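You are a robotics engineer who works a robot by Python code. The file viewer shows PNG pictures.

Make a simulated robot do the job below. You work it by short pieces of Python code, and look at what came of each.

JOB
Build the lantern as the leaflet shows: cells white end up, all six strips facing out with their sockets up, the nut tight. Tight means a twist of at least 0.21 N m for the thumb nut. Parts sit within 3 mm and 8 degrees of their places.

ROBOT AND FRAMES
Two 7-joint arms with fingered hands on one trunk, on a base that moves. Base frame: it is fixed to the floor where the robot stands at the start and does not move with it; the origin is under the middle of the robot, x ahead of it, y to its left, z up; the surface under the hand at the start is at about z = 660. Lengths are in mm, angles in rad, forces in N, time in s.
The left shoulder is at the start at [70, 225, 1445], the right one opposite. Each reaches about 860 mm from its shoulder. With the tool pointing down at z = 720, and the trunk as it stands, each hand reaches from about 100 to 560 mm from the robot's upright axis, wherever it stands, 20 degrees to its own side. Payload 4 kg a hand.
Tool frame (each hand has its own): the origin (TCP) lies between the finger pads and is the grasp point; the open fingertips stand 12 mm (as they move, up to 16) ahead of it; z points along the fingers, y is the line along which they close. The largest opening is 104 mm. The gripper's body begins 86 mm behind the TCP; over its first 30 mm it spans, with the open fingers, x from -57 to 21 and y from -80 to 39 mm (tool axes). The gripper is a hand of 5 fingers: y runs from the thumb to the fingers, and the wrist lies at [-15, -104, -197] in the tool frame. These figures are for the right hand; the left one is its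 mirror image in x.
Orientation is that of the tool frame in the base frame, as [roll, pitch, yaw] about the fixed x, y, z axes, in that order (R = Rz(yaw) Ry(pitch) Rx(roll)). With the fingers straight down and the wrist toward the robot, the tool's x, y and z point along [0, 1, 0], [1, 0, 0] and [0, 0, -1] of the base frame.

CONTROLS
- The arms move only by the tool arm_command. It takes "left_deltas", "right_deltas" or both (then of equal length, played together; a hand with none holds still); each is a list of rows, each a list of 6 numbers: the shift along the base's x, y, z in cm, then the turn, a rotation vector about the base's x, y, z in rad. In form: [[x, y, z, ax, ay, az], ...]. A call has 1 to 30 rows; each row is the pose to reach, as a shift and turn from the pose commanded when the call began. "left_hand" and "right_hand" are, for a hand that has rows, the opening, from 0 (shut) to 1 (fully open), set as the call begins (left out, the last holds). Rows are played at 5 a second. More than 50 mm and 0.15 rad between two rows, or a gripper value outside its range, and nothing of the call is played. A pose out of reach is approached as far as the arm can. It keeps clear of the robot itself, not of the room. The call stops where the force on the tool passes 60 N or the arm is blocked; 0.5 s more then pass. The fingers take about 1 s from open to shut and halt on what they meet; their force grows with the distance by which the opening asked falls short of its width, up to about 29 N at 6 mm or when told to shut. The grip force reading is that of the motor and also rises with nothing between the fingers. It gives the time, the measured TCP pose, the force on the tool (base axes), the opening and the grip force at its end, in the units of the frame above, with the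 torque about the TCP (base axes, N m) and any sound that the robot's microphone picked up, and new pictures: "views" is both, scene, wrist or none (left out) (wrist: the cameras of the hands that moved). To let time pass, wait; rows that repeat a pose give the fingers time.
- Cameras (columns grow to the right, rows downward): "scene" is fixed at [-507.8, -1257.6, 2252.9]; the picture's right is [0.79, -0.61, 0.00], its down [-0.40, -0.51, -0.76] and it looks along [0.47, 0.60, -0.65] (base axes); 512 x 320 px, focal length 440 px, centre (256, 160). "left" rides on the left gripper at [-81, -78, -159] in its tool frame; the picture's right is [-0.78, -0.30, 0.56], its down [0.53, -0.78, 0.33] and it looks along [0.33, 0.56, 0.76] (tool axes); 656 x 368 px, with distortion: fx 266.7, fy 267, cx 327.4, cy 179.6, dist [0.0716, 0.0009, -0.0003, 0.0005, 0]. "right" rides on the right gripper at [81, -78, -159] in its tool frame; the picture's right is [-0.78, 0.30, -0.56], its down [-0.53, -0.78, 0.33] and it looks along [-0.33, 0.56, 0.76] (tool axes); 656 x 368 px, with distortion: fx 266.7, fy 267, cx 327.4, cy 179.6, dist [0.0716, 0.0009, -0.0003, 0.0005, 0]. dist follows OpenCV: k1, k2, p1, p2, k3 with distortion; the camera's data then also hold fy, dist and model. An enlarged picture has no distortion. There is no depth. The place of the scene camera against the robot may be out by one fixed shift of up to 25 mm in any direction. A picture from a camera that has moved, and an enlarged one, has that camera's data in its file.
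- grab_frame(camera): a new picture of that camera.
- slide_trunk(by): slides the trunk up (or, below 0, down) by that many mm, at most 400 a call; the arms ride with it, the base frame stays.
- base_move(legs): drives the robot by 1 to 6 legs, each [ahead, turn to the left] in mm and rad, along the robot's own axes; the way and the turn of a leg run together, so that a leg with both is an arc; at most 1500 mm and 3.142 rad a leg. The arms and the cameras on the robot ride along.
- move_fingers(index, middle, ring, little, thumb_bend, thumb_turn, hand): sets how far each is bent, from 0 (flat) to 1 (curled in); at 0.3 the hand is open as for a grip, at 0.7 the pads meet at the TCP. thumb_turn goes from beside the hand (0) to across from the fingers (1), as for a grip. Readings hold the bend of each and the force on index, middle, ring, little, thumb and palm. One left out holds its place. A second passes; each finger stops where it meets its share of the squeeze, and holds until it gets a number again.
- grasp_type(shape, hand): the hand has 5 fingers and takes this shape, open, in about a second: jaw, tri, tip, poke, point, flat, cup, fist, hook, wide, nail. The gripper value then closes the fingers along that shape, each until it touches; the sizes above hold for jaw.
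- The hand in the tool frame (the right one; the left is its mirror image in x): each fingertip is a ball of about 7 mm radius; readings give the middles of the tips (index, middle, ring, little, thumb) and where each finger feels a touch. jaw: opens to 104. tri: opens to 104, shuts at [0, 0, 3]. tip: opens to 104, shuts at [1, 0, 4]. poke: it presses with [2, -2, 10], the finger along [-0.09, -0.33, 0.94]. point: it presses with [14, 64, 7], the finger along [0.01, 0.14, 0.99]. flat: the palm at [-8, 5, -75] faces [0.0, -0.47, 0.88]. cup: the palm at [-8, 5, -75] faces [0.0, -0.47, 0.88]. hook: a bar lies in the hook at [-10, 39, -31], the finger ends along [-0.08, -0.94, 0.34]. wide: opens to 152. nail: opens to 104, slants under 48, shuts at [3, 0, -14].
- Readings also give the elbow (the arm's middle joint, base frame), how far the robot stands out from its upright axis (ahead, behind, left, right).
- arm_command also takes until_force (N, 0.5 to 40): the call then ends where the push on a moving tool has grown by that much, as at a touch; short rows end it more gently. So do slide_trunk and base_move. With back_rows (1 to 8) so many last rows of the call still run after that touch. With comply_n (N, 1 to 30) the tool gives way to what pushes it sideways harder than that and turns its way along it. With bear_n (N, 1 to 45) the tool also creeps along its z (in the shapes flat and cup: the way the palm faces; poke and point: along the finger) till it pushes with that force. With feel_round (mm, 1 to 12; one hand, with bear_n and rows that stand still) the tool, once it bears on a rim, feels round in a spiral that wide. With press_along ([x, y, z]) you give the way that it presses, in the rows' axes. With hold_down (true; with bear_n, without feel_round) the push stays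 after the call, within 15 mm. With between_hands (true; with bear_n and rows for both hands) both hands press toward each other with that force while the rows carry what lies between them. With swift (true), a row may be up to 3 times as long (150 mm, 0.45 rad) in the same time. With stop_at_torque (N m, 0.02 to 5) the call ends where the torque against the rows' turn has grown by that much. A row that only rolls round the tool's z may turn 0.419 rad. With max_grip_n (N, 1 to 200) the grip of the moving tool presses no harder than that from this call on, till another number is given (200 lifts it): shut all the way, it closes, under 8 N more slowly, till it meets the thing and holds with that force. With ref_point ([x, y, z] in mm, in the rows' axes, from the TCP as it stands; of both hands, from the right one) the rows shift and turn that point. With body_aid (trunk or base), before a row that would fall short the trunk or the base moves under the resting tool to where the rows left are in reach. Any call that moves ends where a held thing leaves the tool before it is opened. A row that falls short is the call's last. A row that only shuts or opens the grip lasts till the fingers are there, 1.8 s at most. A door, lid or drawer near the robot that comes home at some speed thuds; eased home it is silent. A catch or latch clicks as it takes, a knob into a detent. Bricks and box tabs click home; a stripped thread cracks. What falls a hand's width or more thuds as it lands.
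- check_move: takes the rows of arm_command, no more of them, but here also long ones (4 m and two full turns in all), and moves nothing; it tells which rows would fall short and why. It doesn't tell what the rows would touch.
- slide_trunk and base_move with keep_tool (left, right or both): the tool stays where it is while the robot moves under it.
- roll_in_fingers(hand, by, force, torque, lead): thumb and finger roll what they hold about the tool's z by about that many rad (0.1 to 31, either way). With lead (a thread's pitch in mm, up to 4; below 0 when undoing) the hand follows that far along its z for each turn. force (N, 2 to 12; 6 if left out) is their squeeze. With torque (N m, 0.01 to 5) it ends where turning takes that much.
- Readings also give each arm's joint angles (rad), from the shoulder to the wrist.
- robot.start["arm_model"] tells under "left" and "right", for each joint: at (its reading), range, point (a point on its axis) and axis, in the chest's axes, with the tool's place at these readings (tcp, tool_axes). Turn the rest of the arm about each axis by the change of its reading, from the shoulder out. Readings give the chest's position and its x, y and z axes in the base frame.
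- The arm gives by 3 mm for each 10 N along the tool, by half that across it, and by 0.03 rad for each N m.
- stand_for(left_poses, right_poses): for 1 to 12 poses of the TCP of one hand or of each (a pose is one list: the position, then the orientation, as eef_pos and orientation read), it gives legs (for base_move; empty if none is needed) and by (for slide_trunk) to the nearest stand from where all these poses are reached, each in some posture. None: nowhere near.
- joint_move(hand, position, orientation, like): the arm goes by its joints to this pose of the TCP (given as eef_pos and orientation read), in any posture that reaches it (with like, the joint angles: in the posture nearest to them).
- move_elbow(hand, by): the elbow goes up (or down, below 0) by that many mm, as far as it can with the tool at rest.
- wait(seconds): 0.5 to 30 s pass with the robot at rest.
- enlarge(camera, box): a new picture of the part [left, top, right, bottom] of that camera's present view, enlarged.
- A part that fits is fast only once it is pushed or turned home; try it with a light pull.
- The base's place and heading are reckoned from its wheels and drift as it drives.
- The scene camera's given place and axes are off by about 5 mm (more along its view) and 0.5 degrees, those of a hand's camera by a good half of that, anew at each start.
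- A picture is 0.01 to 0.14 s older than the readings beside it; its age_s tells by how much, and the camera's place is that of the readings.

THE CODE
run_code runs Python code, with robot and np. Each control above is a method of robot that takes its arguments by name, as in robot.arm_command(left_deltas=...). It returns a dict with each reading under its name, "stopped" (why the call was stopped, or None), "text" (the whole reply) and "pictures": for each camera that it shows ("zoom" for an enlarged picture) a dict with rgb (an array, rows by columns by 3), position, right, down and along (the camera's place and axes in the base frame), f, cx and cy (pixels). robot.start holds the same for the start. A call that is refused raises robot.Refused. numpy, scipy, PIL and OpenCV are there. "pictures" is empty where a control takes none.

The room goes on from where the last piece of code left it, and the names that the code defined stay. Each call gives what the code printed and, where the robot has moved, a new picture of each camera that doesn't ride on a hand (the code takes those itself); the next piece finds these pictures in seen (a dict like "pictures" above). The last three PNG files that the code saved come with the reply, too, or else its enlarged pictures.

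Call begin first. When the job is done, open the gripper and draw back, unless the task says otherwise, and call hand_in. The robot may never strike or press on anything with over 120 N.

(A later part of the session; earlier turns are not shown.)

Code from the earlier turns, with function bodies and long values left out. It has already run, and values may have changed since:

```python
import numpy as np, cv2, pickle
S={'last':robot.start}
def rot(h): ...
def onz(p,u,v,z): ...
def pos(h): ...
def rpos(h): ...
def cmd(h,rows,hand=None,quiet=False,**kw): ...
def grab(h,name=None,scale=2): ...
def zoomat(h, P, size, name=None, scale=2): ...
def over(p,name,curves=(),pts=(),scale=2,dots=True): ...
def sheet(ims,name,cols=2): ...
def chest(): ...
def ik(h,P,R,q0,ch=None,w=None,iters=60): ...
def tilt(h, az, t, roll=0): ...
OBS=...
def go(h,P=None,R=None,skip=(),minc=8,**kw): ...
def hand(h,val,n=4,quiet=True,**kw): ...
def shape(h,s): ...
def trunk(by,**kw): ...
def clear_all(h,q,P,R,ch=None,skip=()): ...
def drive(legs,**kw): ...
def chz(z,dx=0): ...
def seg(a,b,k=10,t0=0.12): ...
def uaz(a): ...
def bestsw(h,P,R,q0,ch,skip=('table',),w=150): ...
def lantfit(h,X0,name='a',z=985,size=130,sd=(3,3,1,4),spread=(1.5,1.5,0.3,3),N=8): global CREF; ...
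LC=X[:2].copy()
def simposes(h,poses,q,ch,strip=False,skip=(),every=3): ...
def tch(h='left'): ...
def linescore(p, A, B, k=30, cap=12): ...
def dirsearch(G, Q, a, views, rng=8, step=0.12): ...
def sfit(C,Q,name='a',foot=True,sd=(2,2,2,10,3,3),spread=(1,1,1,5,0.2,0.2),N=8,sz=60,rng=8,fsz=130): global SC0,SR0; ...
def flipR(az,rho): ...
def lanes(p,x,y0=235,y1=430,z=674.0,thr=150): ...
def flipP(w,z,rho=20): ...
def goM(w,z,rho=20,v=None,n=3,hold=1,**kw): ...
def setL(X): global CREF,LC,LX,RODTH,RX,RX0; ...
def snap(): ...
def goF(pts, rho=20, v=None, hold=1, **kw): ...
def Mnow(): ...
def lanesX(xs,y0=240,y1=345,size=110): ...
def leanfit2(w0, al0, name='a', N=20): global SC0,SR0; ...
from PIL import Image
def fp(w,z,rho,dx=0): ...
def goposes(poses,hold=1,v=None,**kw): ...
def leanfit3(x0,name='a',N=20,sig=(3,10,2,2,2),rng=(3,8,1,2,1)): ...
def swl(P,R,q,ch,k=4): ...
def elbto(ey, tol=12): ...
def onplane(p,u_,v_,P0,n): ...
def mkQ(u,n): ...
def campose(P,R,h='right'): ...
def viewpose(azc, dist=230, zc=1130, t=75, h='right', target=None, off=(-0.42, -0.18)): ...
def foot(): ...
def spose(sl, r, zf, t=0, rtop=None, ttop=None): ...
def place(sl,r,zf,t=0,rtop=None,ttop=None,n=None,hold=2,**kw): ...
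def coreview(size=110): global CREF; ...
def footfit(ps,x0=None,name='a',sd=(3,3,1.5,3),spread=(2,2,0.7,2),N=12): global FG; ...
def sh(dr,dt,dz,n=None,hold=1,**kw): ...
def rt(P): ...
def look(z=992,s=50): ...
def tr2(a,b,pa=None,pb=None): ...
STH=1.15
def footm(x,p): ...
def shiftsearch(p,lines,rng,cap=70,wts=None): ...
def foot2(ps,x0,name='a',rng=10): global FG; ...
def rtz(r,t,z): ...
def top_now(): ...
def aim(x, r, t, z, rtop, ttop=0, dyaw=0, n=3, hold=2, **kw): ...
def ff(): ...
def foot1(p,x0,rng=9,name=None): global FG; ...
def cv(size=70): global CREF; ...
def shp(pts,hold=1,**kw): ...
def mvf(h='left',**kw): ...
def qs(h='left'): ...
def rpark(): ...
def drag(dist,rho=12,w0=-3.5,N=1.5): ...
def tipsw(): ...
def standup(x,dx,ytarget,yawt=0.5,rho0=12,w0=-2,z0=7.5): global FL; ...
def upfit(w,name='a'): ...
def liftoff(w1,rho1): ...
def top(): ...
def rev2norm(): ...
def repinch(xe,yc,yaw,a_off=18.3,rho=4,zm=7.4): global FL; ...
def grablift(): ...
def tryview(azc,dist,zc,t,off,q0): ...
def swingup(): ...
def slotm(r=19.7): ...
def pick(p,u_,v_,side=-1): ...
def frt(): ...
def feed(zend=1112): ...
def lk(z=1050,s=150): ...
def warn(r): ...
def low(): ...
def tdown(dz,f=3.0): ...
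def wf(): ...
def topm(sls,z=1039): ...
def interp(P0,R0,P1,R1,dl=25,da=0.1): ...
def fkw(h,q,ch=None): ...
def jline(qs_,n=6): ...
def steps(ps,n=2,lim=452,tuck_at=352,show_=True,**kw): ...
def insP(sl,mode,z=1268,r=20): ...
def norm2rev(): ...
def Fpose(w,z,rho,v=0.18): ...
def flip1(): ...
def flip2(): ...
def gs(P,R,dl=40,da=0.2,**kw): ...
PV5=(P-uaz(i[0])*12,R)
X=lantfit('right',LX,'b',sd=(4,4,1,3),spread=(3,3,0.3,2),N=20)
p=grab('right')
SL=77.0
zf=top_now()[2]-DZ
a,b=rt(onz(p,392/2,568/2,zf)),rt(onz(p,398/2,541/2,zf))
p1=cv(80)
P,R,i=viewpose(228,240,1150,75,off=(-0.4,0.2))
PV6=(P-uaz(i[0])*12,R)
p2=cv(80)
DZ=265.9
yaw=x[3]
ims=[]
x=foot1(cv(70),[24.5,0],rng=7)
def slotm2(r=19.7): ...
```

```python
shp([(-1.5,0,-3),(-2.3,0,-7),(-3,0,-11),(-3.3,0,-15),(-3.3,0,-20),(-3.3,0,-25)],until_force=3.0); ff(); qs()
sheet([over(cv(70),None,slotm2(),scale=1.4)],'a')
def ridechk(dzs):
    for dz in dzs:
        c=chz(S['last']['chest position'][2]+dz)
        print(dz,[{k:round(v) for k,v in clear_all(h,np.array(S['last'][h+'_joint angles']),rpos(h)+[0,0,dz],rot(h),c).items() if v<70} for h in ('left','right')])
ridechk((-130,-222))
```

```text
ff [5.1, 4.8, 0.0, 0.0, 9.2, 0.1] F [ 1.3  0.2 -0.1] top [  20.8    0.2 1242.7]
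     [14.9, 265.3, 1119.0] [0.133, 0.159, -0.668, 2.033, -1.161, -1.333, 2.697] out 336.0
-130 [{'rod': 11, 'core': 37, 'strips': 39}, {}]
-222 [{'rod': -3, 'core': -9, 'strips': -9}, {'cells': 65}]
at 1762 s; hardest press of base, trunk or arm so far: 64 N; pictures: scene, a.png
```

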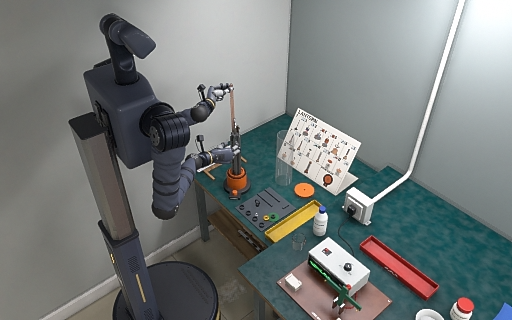

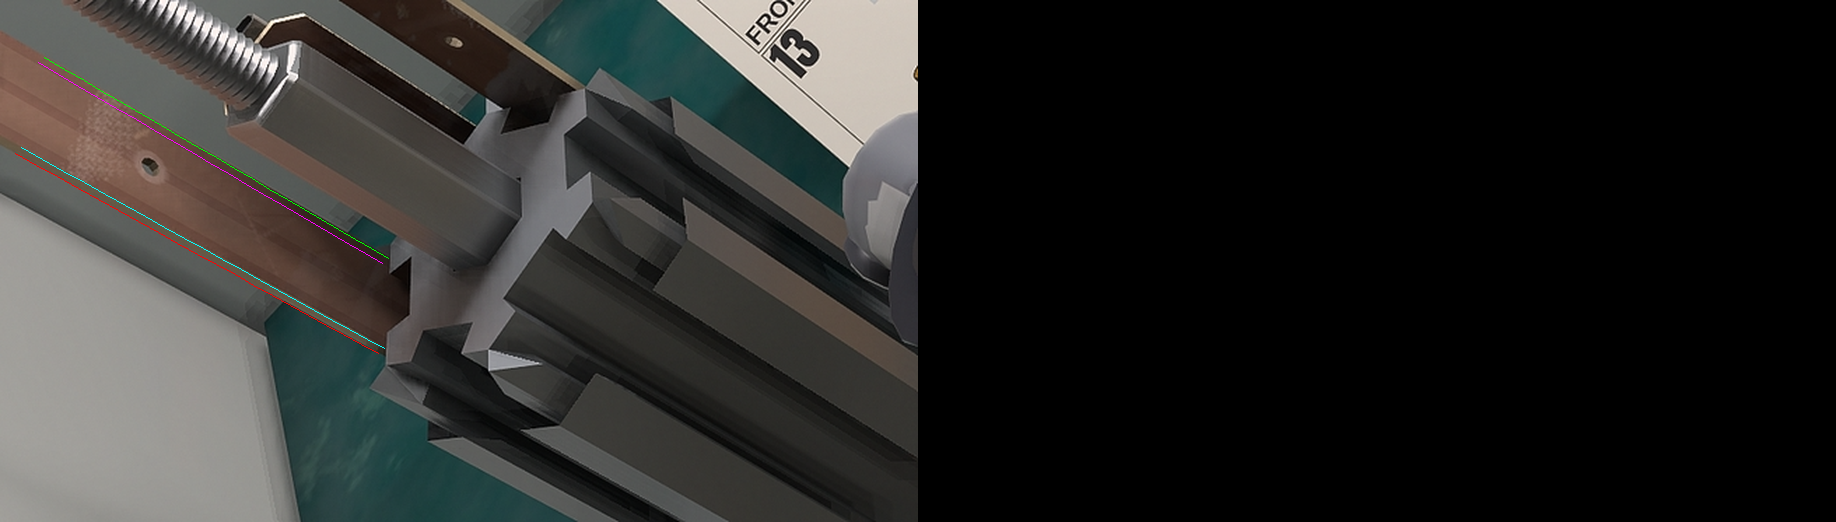

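```python
def feedT(zend=1113):
    for it in range(6):
        if pos('left')[2]<zend+2: break
        tdown(max(zend-pos('left')[2],-44),4); f=frt()
        if np.abs(f[:2]).max()>0.7: sh(*np.clip(f[:2]*0.6,-1.5,1.5),0,n=1,hold=0); wf()
        if f[2]>3: raise RuntimeError('strip binds')
feedT(); tch(); qs()
ims=[]; lk(1085)
mvf(thumb_bend=0.05); wf(); tch(); lk(1085); sheet(ims,'a')
```

```text
top [  20.7    0.2 1198.7] f [ 0.06 -0.45  0.19] [5.3, 4.8, 0.0, 0.0, 9.3, 0.0] out 337.0
   top [  20.7    0.3 1155. ] f [ 0.03 -0.74  0.25] [4.4, 5.1, 0.0, 0.0, 9.1, 0.0] out 337.0
   top [  20.6   -0.  1155.2] f [ 0.09 -0.09  0.09] [4.6, 5.1, 0.0, 0.0, 9.2, 0.0] out 337.0 q5-7 [-1.157, -1.335, 2.702]
   top [  20.5   -0.  1112.9] f [ 0.31 -0.44  0.51] [4.1, 5.0, 0.0, 0.0, 9.0, 0.1] out 338.0
   tips [[-9.4, 4.8, 3.5], [8.5, 5.9, 3.8]] [-1.4, -6.5, 1.8] touch [[-9.2, 0.4, 4.4], [8.7, 1.4, 2.6], None, None, [-1.2, -1.8, 3.0]] ff [4.1, 5.0, 0.0, 0.0, 9.0, 0.1]
     [15.7, 264.8, 988.7] [0.136, 0.166, -0.672, 2.03, -1.155, -1.337, 2.704] out 338.0
Traceback (most recent call last):
  File "code425", line 8, in <module>
    ims=[]; lk(1085)
            ~~^^^^^^
  File "code395", line 11, in lk
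    def lk(z=1050,s=150): ims.append(over(zoomat('right',rtz(12,0,z),s),None,scale=1.4))
                                          ~~~~~~^^^^^^^^^^^^^^^^^^^^^^^
ValueError: out of view -40.05389189704181 104.7422113266857
at 1774 s; hardest press of base, trunk or arm so far: 64 N; pictures: scene
```

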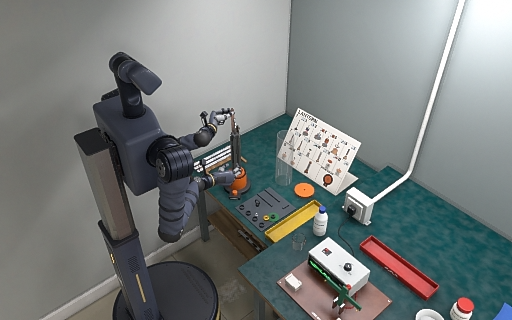

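```python
ims=[]
def lkl(): ims.append(over(zoomat('left',rpos('left')+[0,0,5],100),None,scale=1.0))
def thumbaway():
    for k in range(4):
        mvf(thumb_bend=0.05)
        if S['last']['left_fingertips'][4][1]<-66: break
    f=wf(); tch(); lkl()
    fs=sum(S['last']['left_finger forces'][:2])
    if fs>0.9: sh(min(1.2,(fs-0.5)*0.8),0,0,n=1,hold=0); wf()
def lower(sg=1,zend=1023):
    while pos('left')[2]>zend+2:
        tdown(max(zend-pos('left')[2],-30),4); lkl(); fs=sum(S['last']['left_finger forces'][:2])+S['last']['left_finger forces'][4]
        if fs>1.0: sh(min(1.0,(fs-0.5)*0.8),0,0,n=1,hold=0); wf()
        if frt()[2]>2.5: raise RuntimeError('hand bears on something')
thumbaway(); lower()
mvf(index=0.58,middle=0.58); wf(); lkl(); sheet(ims,'a')
```

```text
top [  20.5   -0.  1112.9] f [ 0.23  0.12 -0.16] [0.1, 0.5, 0.0, 0.0, 0.1, 0.0] out 338.0 q5-7 [-1.155, -1.337, 2.702]
   tips [[-9.3, 4.8, 4.3], [8.5, 5.9, 3.8]] [6.6, -74.4, -6.2] touch [None, [9.1, 0.3, 3.1], None, None, None] ff [0.1, 0.5, 0.0, 0.0, 0.1, 0.0]
   top [  20.6   -0.  1083. ] f [0.07 0.05 0.04] [0.0, 0.2, 0.0, 0.0, 0.0, 0.1] out 337.0
   top [  20.7    0.  1053.1] f [1.31 0.11 0.29] [0.6, 0.7, 0.1, 0.0, 0.0, 0.0] out 338.0
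   top [  21.4    0.1 1053.1] f [ 1.38  0.17 -0.07] [0.5, 0.7, 0.0, 0.0, 0.0, 0.0] out 337.0 q5-7 [-1.157, -1.335, 2.705]
   top [  21.4    0.2 1023.2] f [ 0.52 -0.07  0.01] [0.3, 0.5, 0.0, 0.1, 0.0, 0.0] out 338.0
   top [  21.4    0.2 1023.2] f [ 0.26  0.21 -0.19] [0.1, 0.0, 0.1, 0.1, 0.0, 0.1] out 338.0 q5-7 [-1.155, -1.333, 2.704]
at 1789 s; hardest press of base, trunk or arm so far: 64 N; pictures: scene, a.png
```

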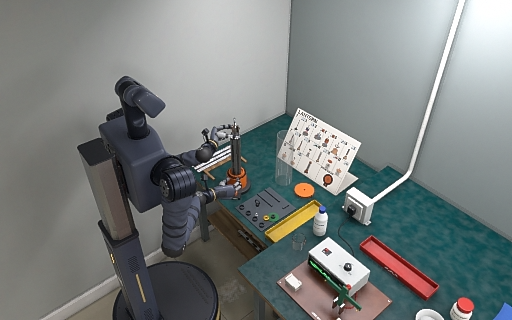

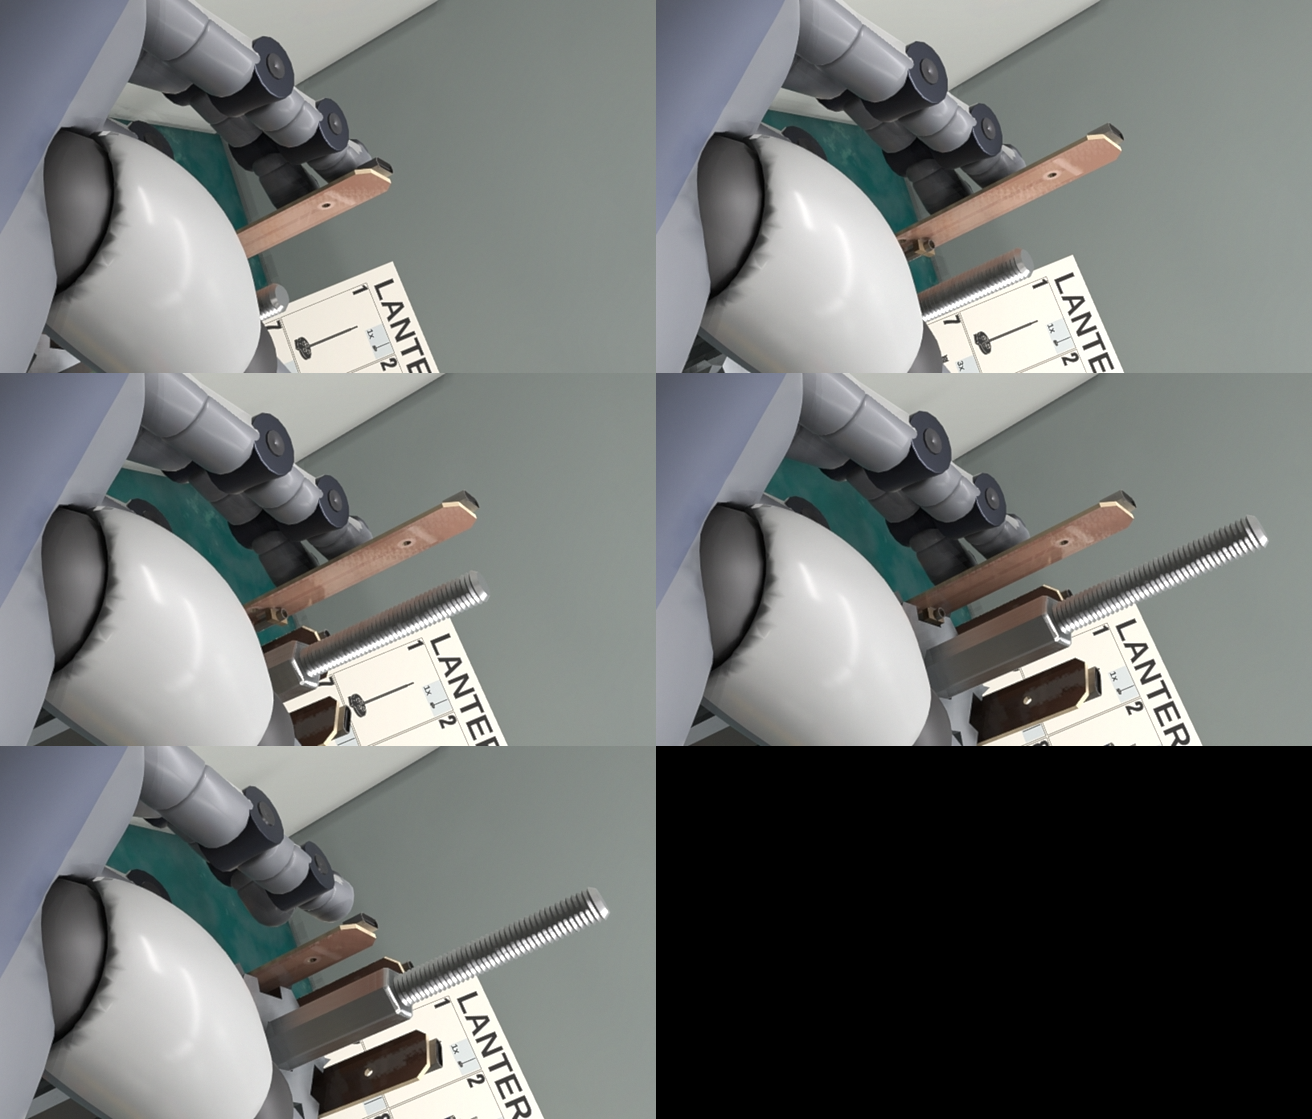

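```python
warn(top()); NSTRIP=3; qs()
p=cv(110); sheet([over(p,None,topm([SL,SL-60,SL-120]),scale=1.4)],'a')
seed=np.array([0.66,0.35,-0.64,1.27,0.19,-1.87,1.95])
for (x_,y_,rho) in ((480,363,12),(480,300,12),(480,290,20),(518,278,12),(518,285,12),(600,280,-7)):
    for cz,dx in ((1160,148),(1160,100)):
        ch=(np.array([-117.3+dx,0,cz]),chest()[1]); R=flipR(2,rho); P=np.array([x_,y_,678.]); q,e=ik('left',P,R,seed,ch); b=bestsw('left',P,R,q,ch)
        print((x_,y_,rho),dx,np.round(b[1],2),b[2].round(),b[3],'m%.2f'%b[4])
```

```text
left pos [ 434.1  147.6 1243.9] rpy [-105.9   86.1 -113.6] F [-0.2, 0.8, -0.4] T [0.0, 0.02, -0.02] gap 92.5 ff [0.0, 0.0, 0.0, 0.0, 0.0, 0.1]
right pos [ 354.6   45.6 1031.2] rpy [-179.6  -74.9   38.5] F [-0.2, 0.5, 0.6] T [-0.02, -0.03, -0.03] gap 30.7 ff [0.0, 0.0, 0.1, 0.1, 0.0, 0.0]
   chest [-117.2, 0.8, 1440.7] [-937.0, 3.0]
     [13.6, 266.5, 1119.5] [0.138, 0.161, -0.67, 2.033, -1.154, -1.339, 2.695] out 337.0
(480, 363, 12) 148 [ 0.13  0.38 -0.13  1.67 -0.04 -1.81  1.68] [162. 345. 858.] {'wall': 41} m0.20
(480, 363, 12) 100 [ 0.29  0.39 -0.21  1.49 -0.   -1.77  1.7 ] [160. 345. 871.] {'wall': 41} m0.23
(480, 300, 12) 148 [ 0.2   0.44 -0.4   1.7   0.07 -1.89  1.93] [181. 357. 868.] {'rod': 53, 'base': 30, 'cells': 48, 'core': 33, 'strips': 35, 'wall': 34} m0.12
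(480, 300, 12) 100 [ 0.37  0.45 -0.51  1.52  0.16 -1.83  1.97] [181. 359. 886.] {'rod': 53, 'base': 30, 'cells': 48, 'core': 33, 'strips': 35, 'wall': 32} m0.17
(480, 290, 20) 148 [ 0.17  0.43 -0.31  1.71  0.18 -1.84  1.9 ] [173. 357. 866.] {'base': 31, 'cells': 42, 'core': 52, 'strips': 54, 'wall': 34} m0.17
(480, 290, 20) 100 [ 0.33  0.43 -0.39  1.53  0.24 -1.79  1.9 ] [171. 355. 880.] {'base': 31, 'cells': 42, 'core': 52, 'strips': 54, 'wall': 36} m0.21
(518, 278, 12) 148 [ 0.37  0.45 -0.56  1.56  0.17 -1.86  2.03] [228. 356. 884.] {'rod': 52, 'base': 33, 'cells': 51, 'core': 32, 'strips': 34, 'wall': 36} m0.14
(518, 278, 12) 100 [ 0.56  0.45 -0.72  1.35  0.3  -1.78  2.08] [229. 356. 912.] {'rod': 52, 'base': 33, 'cells': 51, 'core': 32, 'strips': 34, 'wall': 36} m0.23
(518, 285, 12) 148 [ 0.35  0.44 -0.52  1.56  0.15 -1.86  2.  ] [224. 354. 882.] {'rod': 57, 'base': 37, 'cells': 56, 'core': 37, 'strips': 39, 'wall': 37} m0.15
(518, 285, 12) 100 [ 0.53  0.43 -0.64  1.35  0.24 -1.78  2.02] [222. 351. 905.] {'rod': 57, 'base': 37, 'cells': 56, 'core': 37, 'strips': 39, 'wall': 41} m0.22
(600, 280, -7) 148 [ 1.15  0.36 -1.84  1.03  0.91 -1.62  2.51] [ 388.  322. 1026.] {'rod': 60, 'tube': 50, 'core': 40, 'strips': 42} m0.38
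(600, 280, -7) 100 [ 1.14  0.2  -1.81  0.67  0.92 -1.53  2.33] [ 349.  270. 1019.] {'rod': 29, 'tube': 50, 'core': 9, 'strips': 11} m0.48
at 1792 s; hardest press of base, trunk or arm so far: 64 N; pictures: scene, a.png
```

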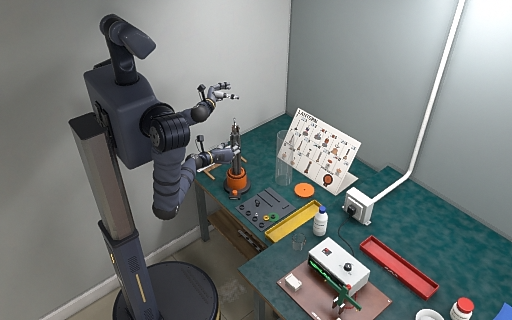

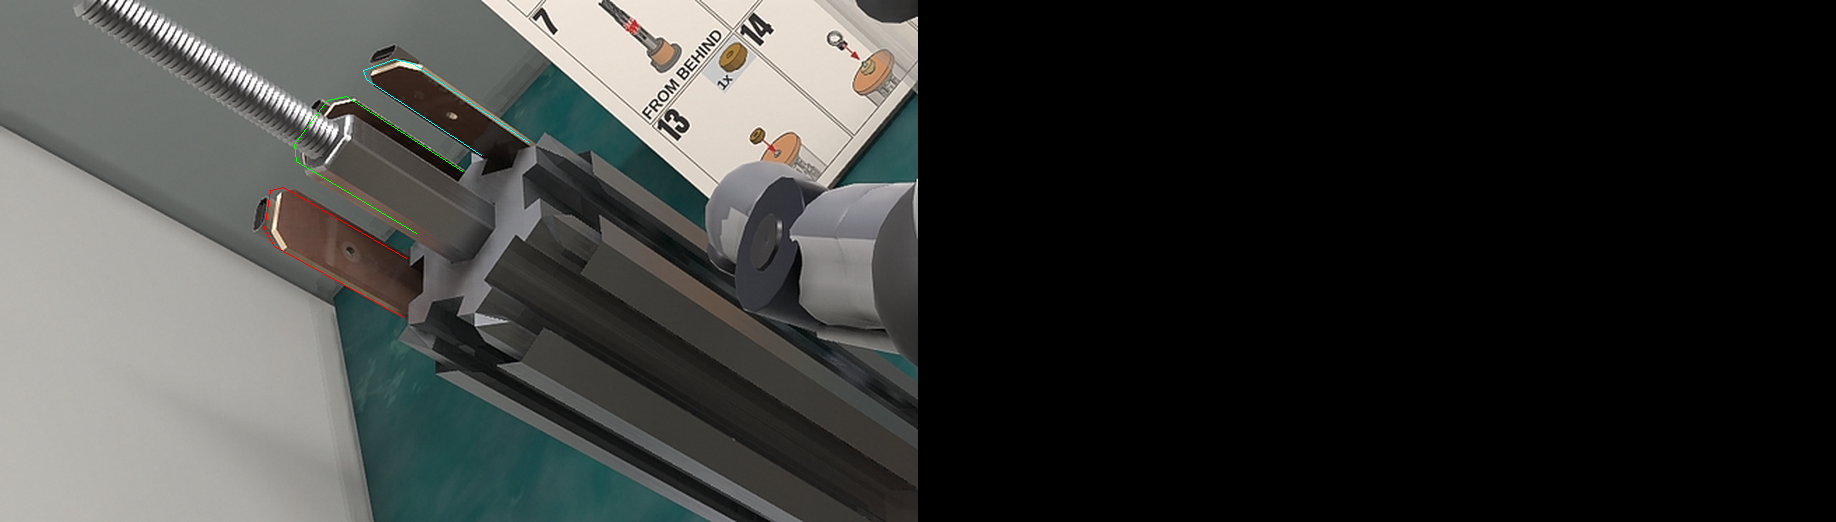

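```python
go('right',[300,10,1100],tilt('right',55,70),quiet=True); go('right',[253,-10,1183],tilt('right',75,60),quiet=True)
gs([450,215,1270],tilt('left',-13,85)); shape('left','tri'); hand('left',0.18,3,max_grip_n=7)
gs([433,240,1180],tilt('left',-10,45))
warn(drive([[147,0]])); 
gs([580,270,1060],tilt('left',-3,10)); gs([540,320,1005],flipR(2,12)); elbto(335); qs()
ridechk((-250,))
```

```text
[16.9, 335.5, 1135.9] [0.15, 0.37, -0.503, 2.176, -0.831, -1.243, 2.513] out 408.0
     [63.4, 329.2, 1145.3] [0.291, 0.347, -0.461, 2.131, -0.426, -1.756, 1.974] out 401.0
left pos [ 579.2  238.8 1181.6] rpy [179.6  44.8 169.5] F [-0.4, -0.4, 0.1] T [0.01, 0.03, 0.0] gap 17.4 ff [0.0, 0.1, 0.0, 0.0, 0.0, 0.0]
right pos [ 399.3  -11.9 1182.1] rpy [180.  -60.1  74.9] F [-0.1, 0.2, -0.3] T [0.0, 0.01, -0.02] gap 30.7 ff [0.0, 0.0, 0.1, 0.0, 0.1, 0.0]
   base [33.3, 0.9, -0.001] chest [28.9, 1.0, 1440.7] elbows [205.0, 328.2, 1143.3] [121.4, -421.3, 1175.9] [572.0, 270.0, 400.0, 498.0]
     [257.9, 297.5, 1159.9] [0.456, 0.244, -0.433, 1.623, -0.293, -1.972, 1.773] out 367.0
     [231.3, 321.7, 1153.7] [0.36, 0.316, -0.234, 1.567, -0.065, -1.929, 1.695] out 390.0
   elbow [ 231.3  321.7 1153.7] -> [ 232.  337. 1159.] by 6
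   now [231.4, 332.7, 1156.9] [538.0, 270.0, 403.0, 498.0]
     [231.4, 332.7, 1156.9] [0.37, 0.349, -0.278, 1.567, -0.016, -1.934, 1.737] out 403.0
-250 [{'wall': 59}, {}]
at 1811 s; hardest press of base, trunk or arm so far: 64 N; pictures: scene
```

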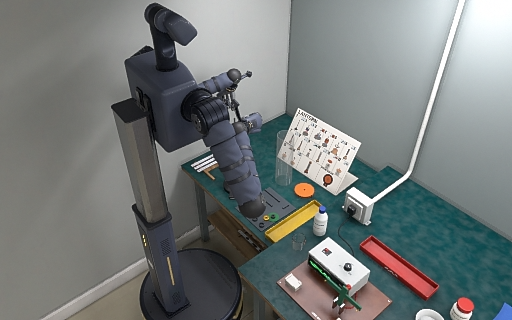

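```python
warn(trunk(-245)); gs([480,335,735],flipR(2,12)); 
p=grab('left')
for x_ in (500,530,555,600): print(x_,[(float(a),float(b)) for a,b in lanes(p,x_)])
Image.fromarray(p['rgb']).resize((1312,736)).save('b.png')
```

```text
left pos [540.  320.2 760.8] rpy [-168.1    0.3 -178.4] F [-1.4, 0.4, 0.2] T [-0.01, -0.03, 0.0] gap 17.4 ff [0.0, 0.1, 0.1, 0.0, 0.0, 0.0]
right pos [400.4 -11.5 940. ] rpy [179.7 -60.1  75.1] F [-0.3, 0.7, -0.4] T [0.0, 0.05, 0.05] gap 30.7 ff [0.0, 0.0, 0.1, 0.1, 0.1, 0.1]
   chest [28.0, 0.5, 1196.3] [-691.0, 249.0]
     [172.3, 348.5, 899.6] [0.171, 0.405, -0.229, 1.724, 0.003, -1.909, 1.77] out 421.0
500 [(347.3, 16.9), (376.4, 16.9), (405.6, 17.0)]
530 [(348.4, 17.1), (377.6, 16.7), (406.7, 16.8)]
555 [(349.4, 16.9), (378.7, 16.8), (407.7, 16.8)]
600 [(351.4, 16.8), (380.4, 16.8), (409.4, 16.8)]
at 1817 s; hardest press of base, trunk or arm so far: 64 N; pictures: scene, b.png
```

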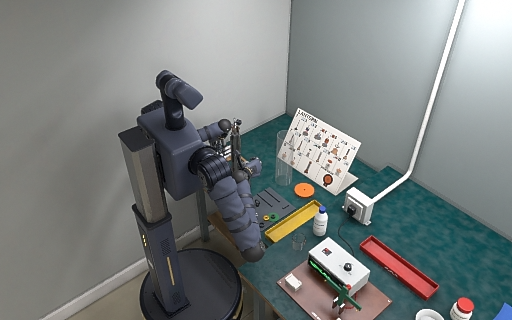

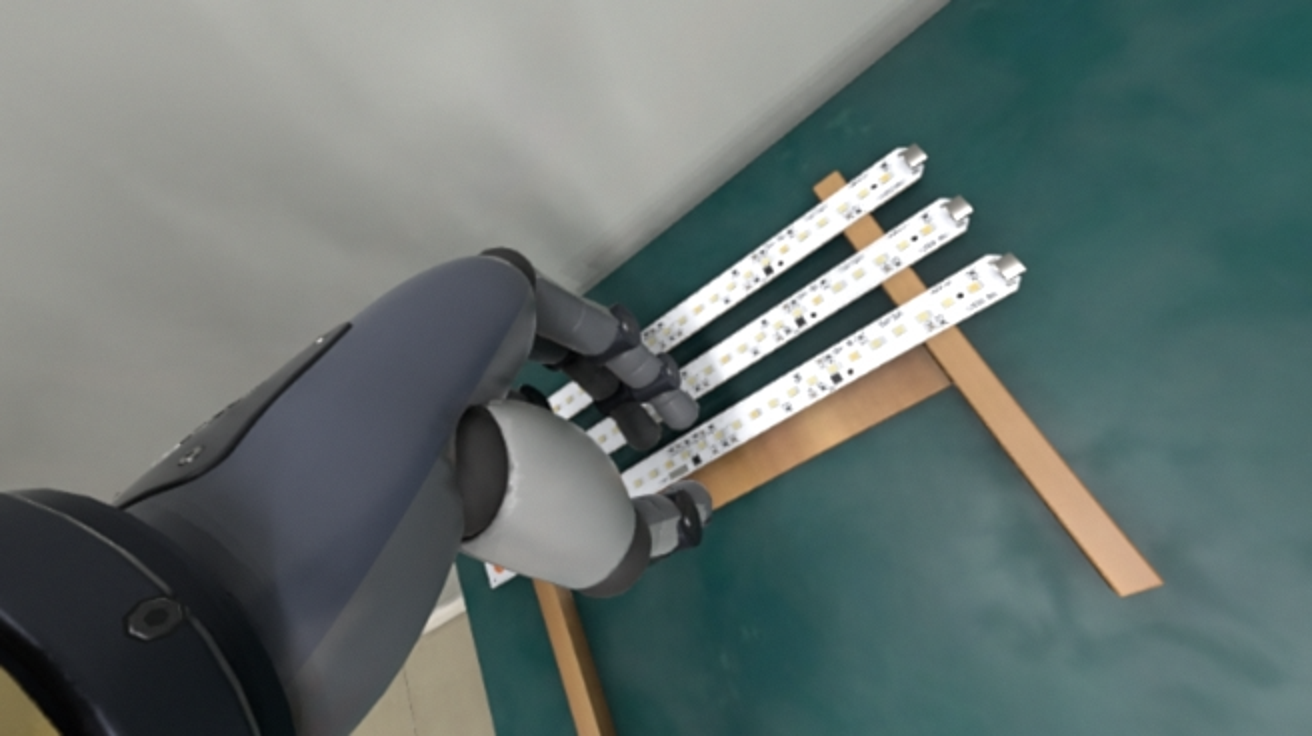

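```python
FL=dict(x=474,y=346.3,yaw=2.35,rev=False,v=0.18)
q=np.array(S['last']['left_joint angles'])
res=simposes('left',[Fpose(14.5,30,12),Fpose(14.5,6,12),Fpose(-10,6,12),Fpose(-30,6,15),Fpose(-53,6,18)],q,None,every=1)
gs(*Fpose(14.5,30,12)); goF([(14.5,18,12),(14.5,12,12)],hold=2); Mnow()
r=cmd('left',[[0,0,-0.1*k,0,0,0] for k in range(1,8)],until_force=1.8,quiet=True); warn(r); Mnow(); print(tipsw()); qs()
ims=[]; snap(); sheet(ims,'a')
```

```text
[474. 346. 710.] [ 0.13  0.41 -0.22  1.68  0.   -1.83  1.78] [160. 353. 898.] e0.000 {'table': 31, 'wall': 37} {}
   [474. 346. 686.] [ 0.13  0.4  -0.23  1.62 -0.01 -1.76  1.79] [158. 349. 895.] e0.000 {'table': 7, 'wall': 41} {}
   [475. 321. 686.] [ 0.14  0.36 -0.27  1.62 -0.04 -1.78  1.82] [162. 336. 891.] e0.000 {'core': 52, 'strips': 54, 'table': 7, 'wall': 54} {}
   [476. 301. 687.] [ 0.14  0.33 -0.26  1.64 -0.01 -1.79  1.82] [162. 328. 889.] e0.000 {'core': 44, 'strips': 46, 'table': 7} {}
   [477. 279. 687.] [ 0.14  0.3  -0.26  1.65  0.01 -1.8   1.83] [164. 318. 886.] e0.000 {'rod': 53, 'core': 33, 'strips': 35, 'table': 7} {}
    tuck [159. 352. 897.] -> [156.5 265.2 870.2] tcp off [-0.4 -2.2 -1.7]
     [156.5, 265.2, 870.2] [0.108, 0.124, 0.07, 1.682, -0.319, -1.773, 1.463] out 408.0
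   F [[13.7, 11.1], [13.7, 11.4]] T [-17.2  19.2] ff [0.1, 0.0, 0.1, 0.0, 0.0, 0.0] F [ 0.03 -0.08 -0.38]
   F [[13.0, 4.5], [13.4, 5.9]] T [-17.8  12.7] ff [0.1, 1.1, 0.0, 0.0, 0.0, 0.0] F [-0.5 -0.5  1.2]
(array([13.6 ,  5.19]), array([-17.47,  12.71]))
     [148.9, 289.4, 877.7] [0.096, 0.202, -0.017, 1.618, -0.237, -1.724, 1.578] out 408.0
at 1821 s; hardest press of base, trunk or arm so far: 64 N; pictures: scene, a.png
```

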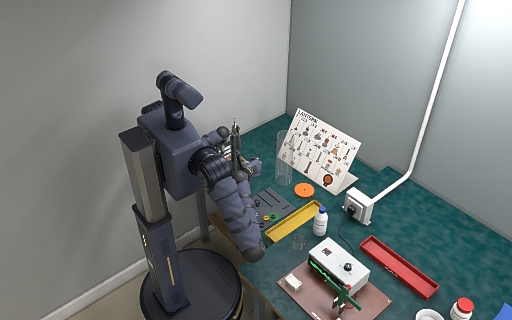

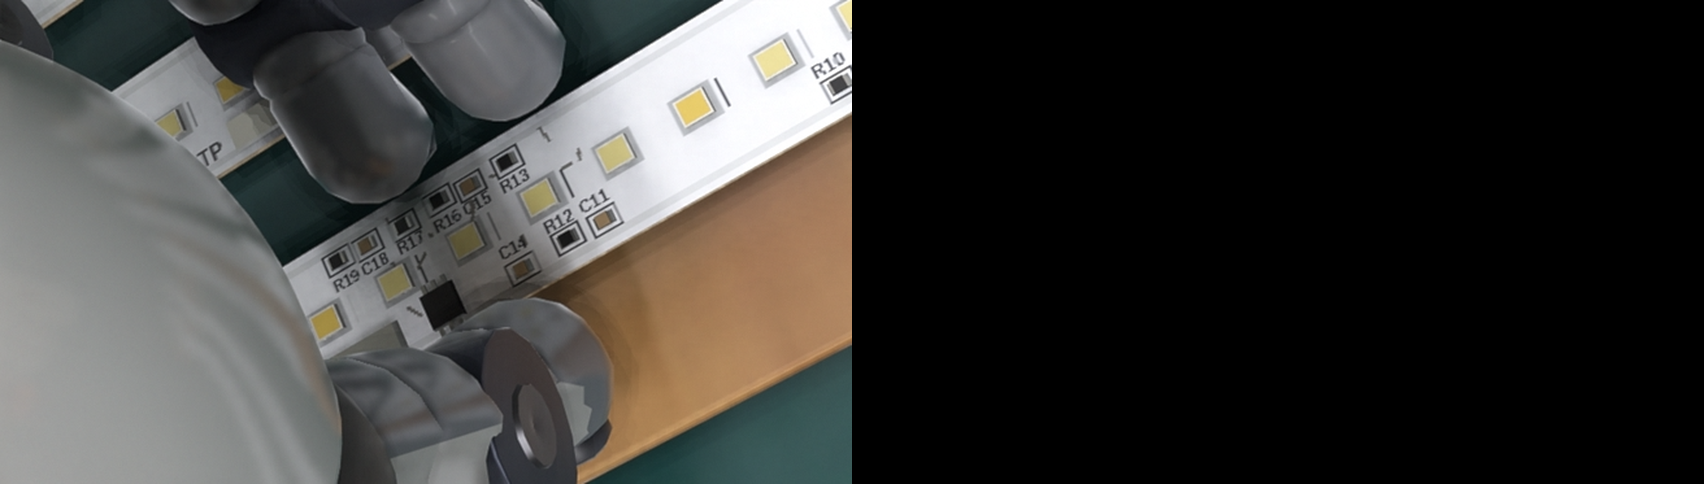

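```python
def push(ws,z=5.8,rho=12):
    r=goF([(w,z,rho) for w in ws],hold=1,until_force=3.5); Mnow(); qs(); return r
def lanesN(xs=(500,530,560,600),y0=235,y1=420):
    p=grab('left')
    for x_ in xs: print('   x',x_,[(float(a),float(b)) for a,b in lanes(p,x_,y0,y1)])
    return p
push(np.arange(12,-11,-2.5)); p=lanesN()
Image.fromarray(p['rgb']).resize((1312,736)).save('b.png')
```

```text
F [[-10.9, 5.1], [-10.2, 5.9]] T [-41.8  13.2] ff [0.0, 0.0, 0.1, 0.0, 0.0, 0.1] F [-0.1  0.3 -0.2]
     [156.2, 290.8, 877.8] [0.106, 0.213, -0.106, 1.625, -0.216, -1.758, 1.66] out 385.0
   x 500 [(321.9, 16.2), (376.6, 16.4), (405.0, 16.4)]
   x 530 [(321.7, 16.2), (377.8, 16.5), (406.2, 16.5)]
   x 560 [(321.2, 16.3), (379.1, 16.5), (407.5, 16.4)]
   x 600 [(320.9, 16.2), (380.9, 16.4), (409.1, 16.4)]
at 1824 s; hardest press of base, trunk or arm so far: 64 N; pictures: scene, b.png
```

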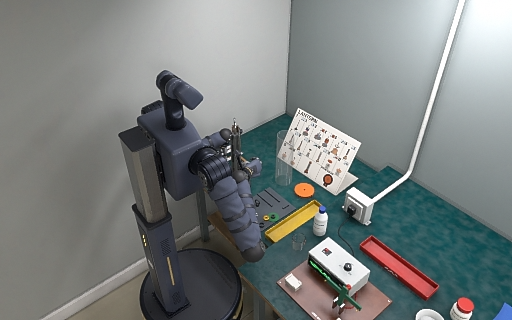

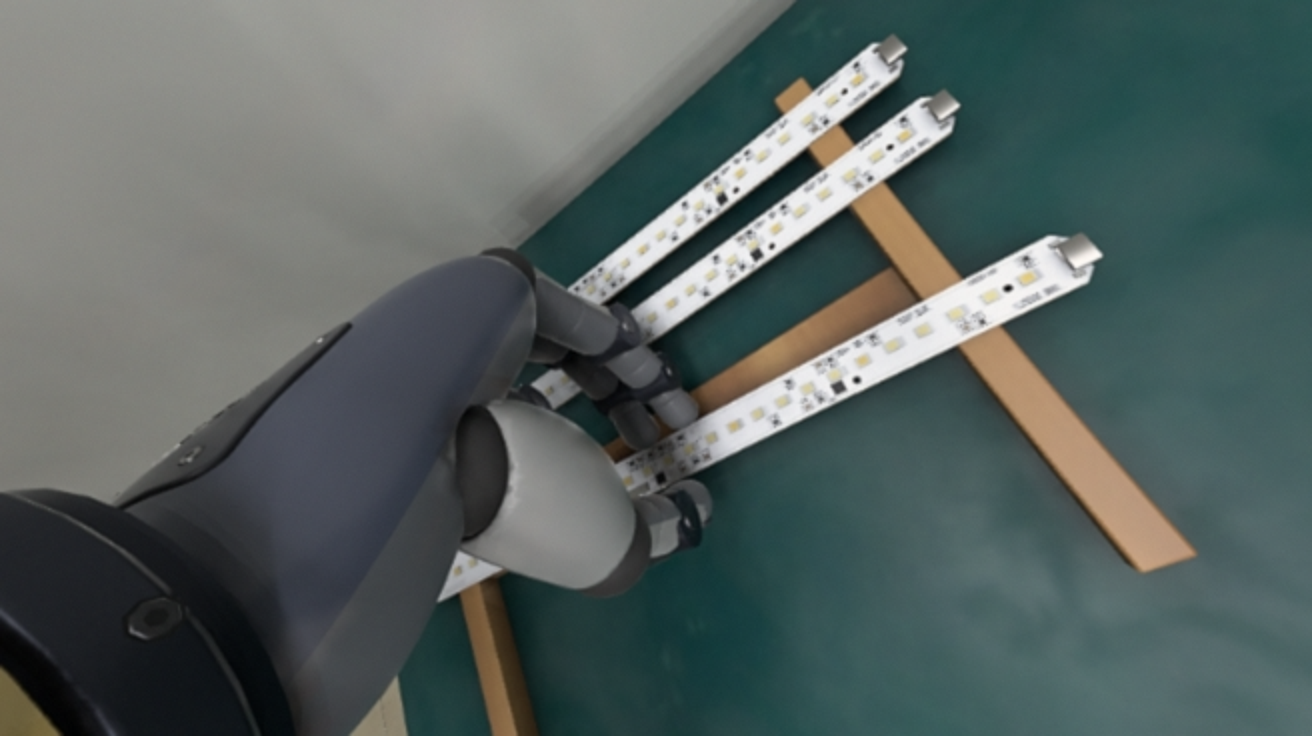

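```python
elbto(340); q=np.array(S['last']['left_joint angles'])
res=simposes('left',[Fpose(-30,6,12),Fpose(-50,6,14)],q,None,every=1)
push(np.arange(-13,-31,-2.5)); push(np.arange(-33,-51,-2.5),rho=14)
goF([(-48,6,14),(-48,18,14),(-48,32,14)],hold=0)
p=lanesN((500,520,560,600),235,330); Image.fromarray(p['rgb']).resize((1312,736)).save('b.png')
```

```text
elbow [156.2 290.8 877.8] -> [162. 340. 894.] by 16
   now [163.0, 327.4, 888.5] [479.0, 270.0, 400.0, 497.0]
   elbow [163.  327.4 888.5] -> [165. 337. 893.] by 3
   now [162.2, 329.1, 887.2] [478.0, 270.0, 400.0, 498.0]
   [476. 301. 686.] [ 0.14  0.31 -0.27  1.63 -0.09 -1.8   1.82] [164. 320. 887.] e0.000 {'rod': 53, 'core': 33, 'strips': 35, 'table': 7} {}
   [477. 281. 686.] [ 0.14  0.28 -0.28  1.63 -0.08 -1.81  1.83] [165. 311. 885.] e0.000 {'rod': 41, 'core': 21, 'strips': 23, 'table': 7} {}
   F [[-32.2, 6.4], [-31.6, 7.3]] T [-63.1  14.7] ff [0.0, 0.0, 0.0, 0.0, 0.1, 0.1] F [-0.5  0.4  0.1]
     [164.3, 321.0, 888.3] [0.138, 0.309, -0.269, 1.63, -0.089, -1.803, 1.822] out 388.0
   F [[-52.6, 5.7], [-51.8, 6.6]] T [-83.2  15.1] ff [0.0, 0.1, 0.0, 0.0, 0.1, 0.0] F [-0.5  0.7  0.8]
     [167.0, 306.3, 880.5] [0.141, 0.276, -0.274, 1.634, -0.084, -1.81, 1.826] out 377.0
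   x 500 [(280.0, 16.7)]
   x 520 [(279.4, 16.8)]
   x 560 [(278.1, 16.7)]
   x 600 [(277.0, 16.8)]
at 1830 s; hardest press of base, trunk or arm so far: 64 N; pictures: scene, b.png
```

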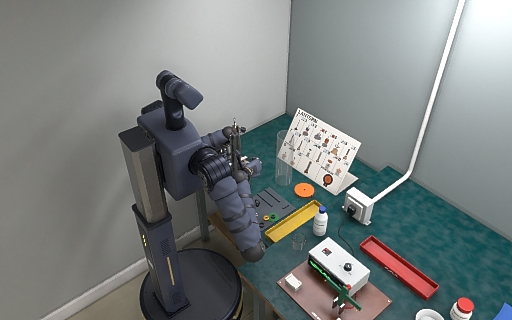

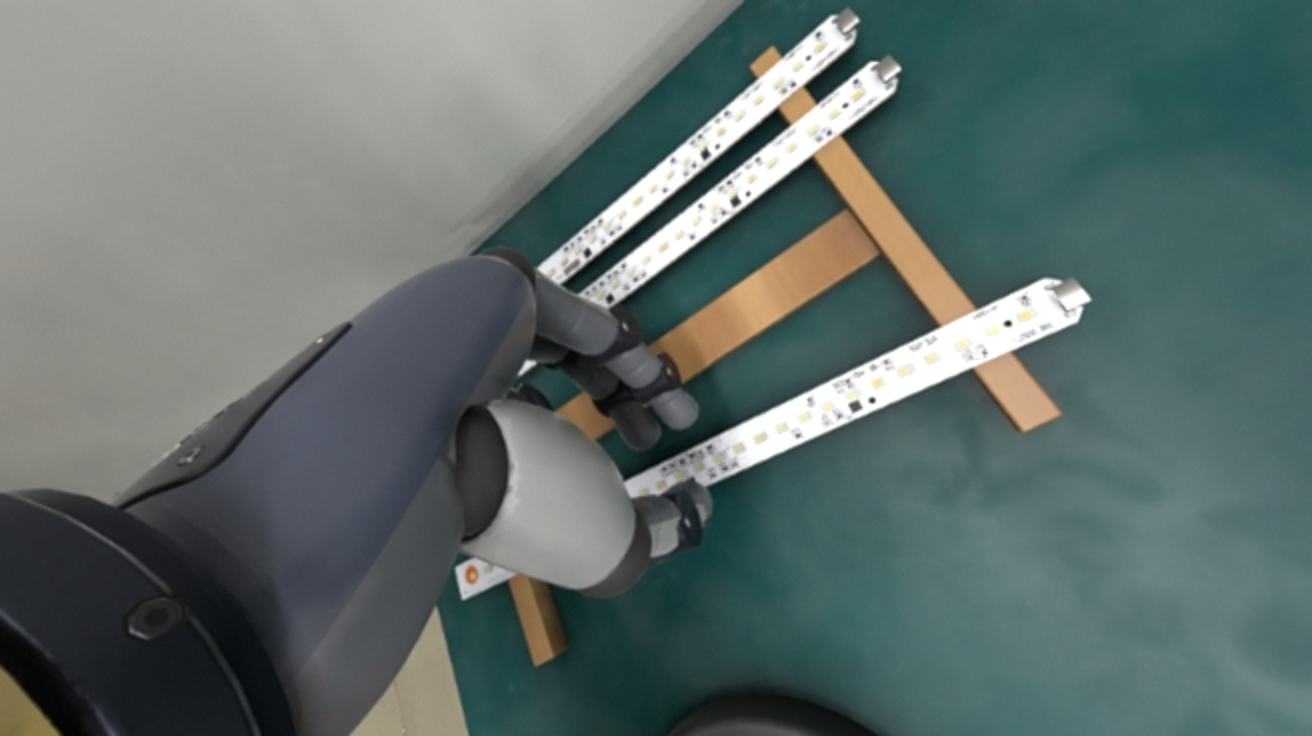

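```python
print(onz(p,1008/2,324/2,673.8))
FL=dict(x=520,y=279.4,yaw=-1.7,rev=False,v=0.24)
elbto(340); gs(*flipP(0,32,12),tuck_at=366); elbto(345)
q=np.array(S['last']['left_joint angles']); res=simposes('left',[flipP(0,0,12)],q,None,every=1)
ims=[]
if res[0][2]['core']>15: flip1(); qs(); sheet(ims,'a')
```

```text
[589.81 276.83 673.8 ]
   elbow [168.6 312.6 883. ] -> [177. 342. 898.] by 13
   now [173.6, 336.5, 893.3] [480.0, 270.0, 410.0, 498.0]
     [212.3, 326.4, 902.2] [0.305, 0.346, -0.407, 1.541, 0.016, -1.827, 1.841] out 402.0
   elbow [212.3 326.4 902.2] -> [221. 347. 914.] by 11
   now [219.1, 346.7, 913.7] [522.0, 270.0, 425.0, 498.0]
   [520. 280. 676.] [ 0.33  0.39 -0.52  1.45  0.08 -1.73  1.94] [217. 340. 910.] e0.000 {'rod': 53, 'core': 33, 'strips': 35, 'table': -3, 'wall': 52} {}
   F [[18.9, -3.0], [18.8, -2.5]] T [-20.2   6.8] ff [0.0, 0.0, 0.1, 0.0, 0.0, 0.1] F [-0.21  0.1  -0.21]
   F [[14.6, -3.4], [16.5, -4.7]] T [-14.1   2.9] ff [0.0, 0.1, 0.0, 0.0, 0.1, 0.0] F [0.23 0.06 0.37]
   F [[10.2, -1.9], [9.9, -2.8]] T [-5.6  2.9] ff [0.2, 0.1, 0.0, 0.1, 0.1, 0.0] F [ 0.01 -0.06  0.08]
     [216.7, 333.3, 906.9] [0.33, 0.382, -0.517, 1.445, 0.075, -1.735, 1.934] out 415.0
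at 1841 s; hardest press of base, trunk or arm so far: 64 N; pictures: scene, a.png
```

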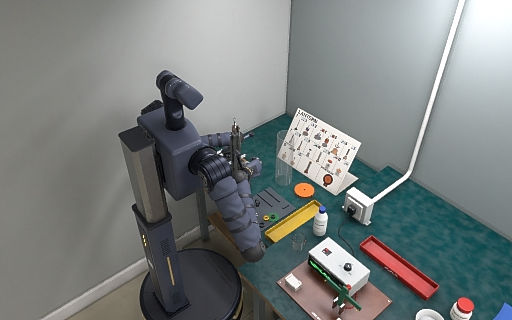

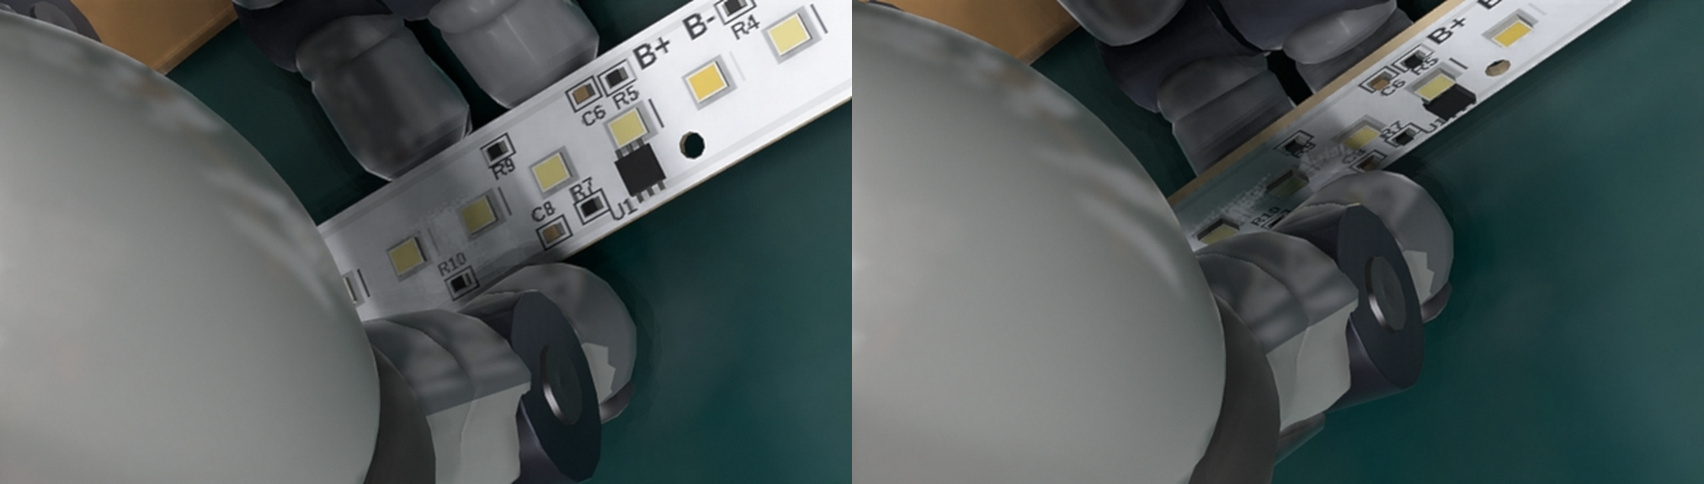

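```python
ims=[]
x=leanfit3([1,62,0,0,0],'b',N=20,sig=(4,12,3,0.3,0.3),rng=(2.5,8,1.5,0,0)); print(x.round(1))
hand('left',0.09,4,max_grip_n=5); Mnow(); snap()
x=leanfit3([x[0],50,x[2],0,0],None,N=20,sig=(4,15,3,0.3,0.3),rng=(2,10,1,0,0)); print(x.round(1)); sheet(ims,'a')
```

```text
scores [4343, 2417, 2412, 2311, 2303, 1587]
   edgefit [ 3.16 73.28  3.33  0.   -0.05] inl [24, 24, 0, 0, 0, 0, 18, 6]
[ 3.2 73.3  3.3  0.  -0.1]
   F [[12.2, -2.5], [12.3, -3.6]] T [-11.5   3.5] ff [0.0, 0.1, 0.1, 0.0, 0.0, 0.0] F [-0.08  0.23  0.07]
   scores [4171, 4169, 4169, 4169, 4168, 4134]
   edgefit [ 1.49 44.15  2.74 -0.    0.02] inl [24, 23, 0, 0, 0, 0, 18, 1]
[ 1.5 44.2  2.7 -0.   0. ]
at 1842 s; hardest press of base, trunk or arm so far: 64 N; pictures: scene, b.png, a.png
```

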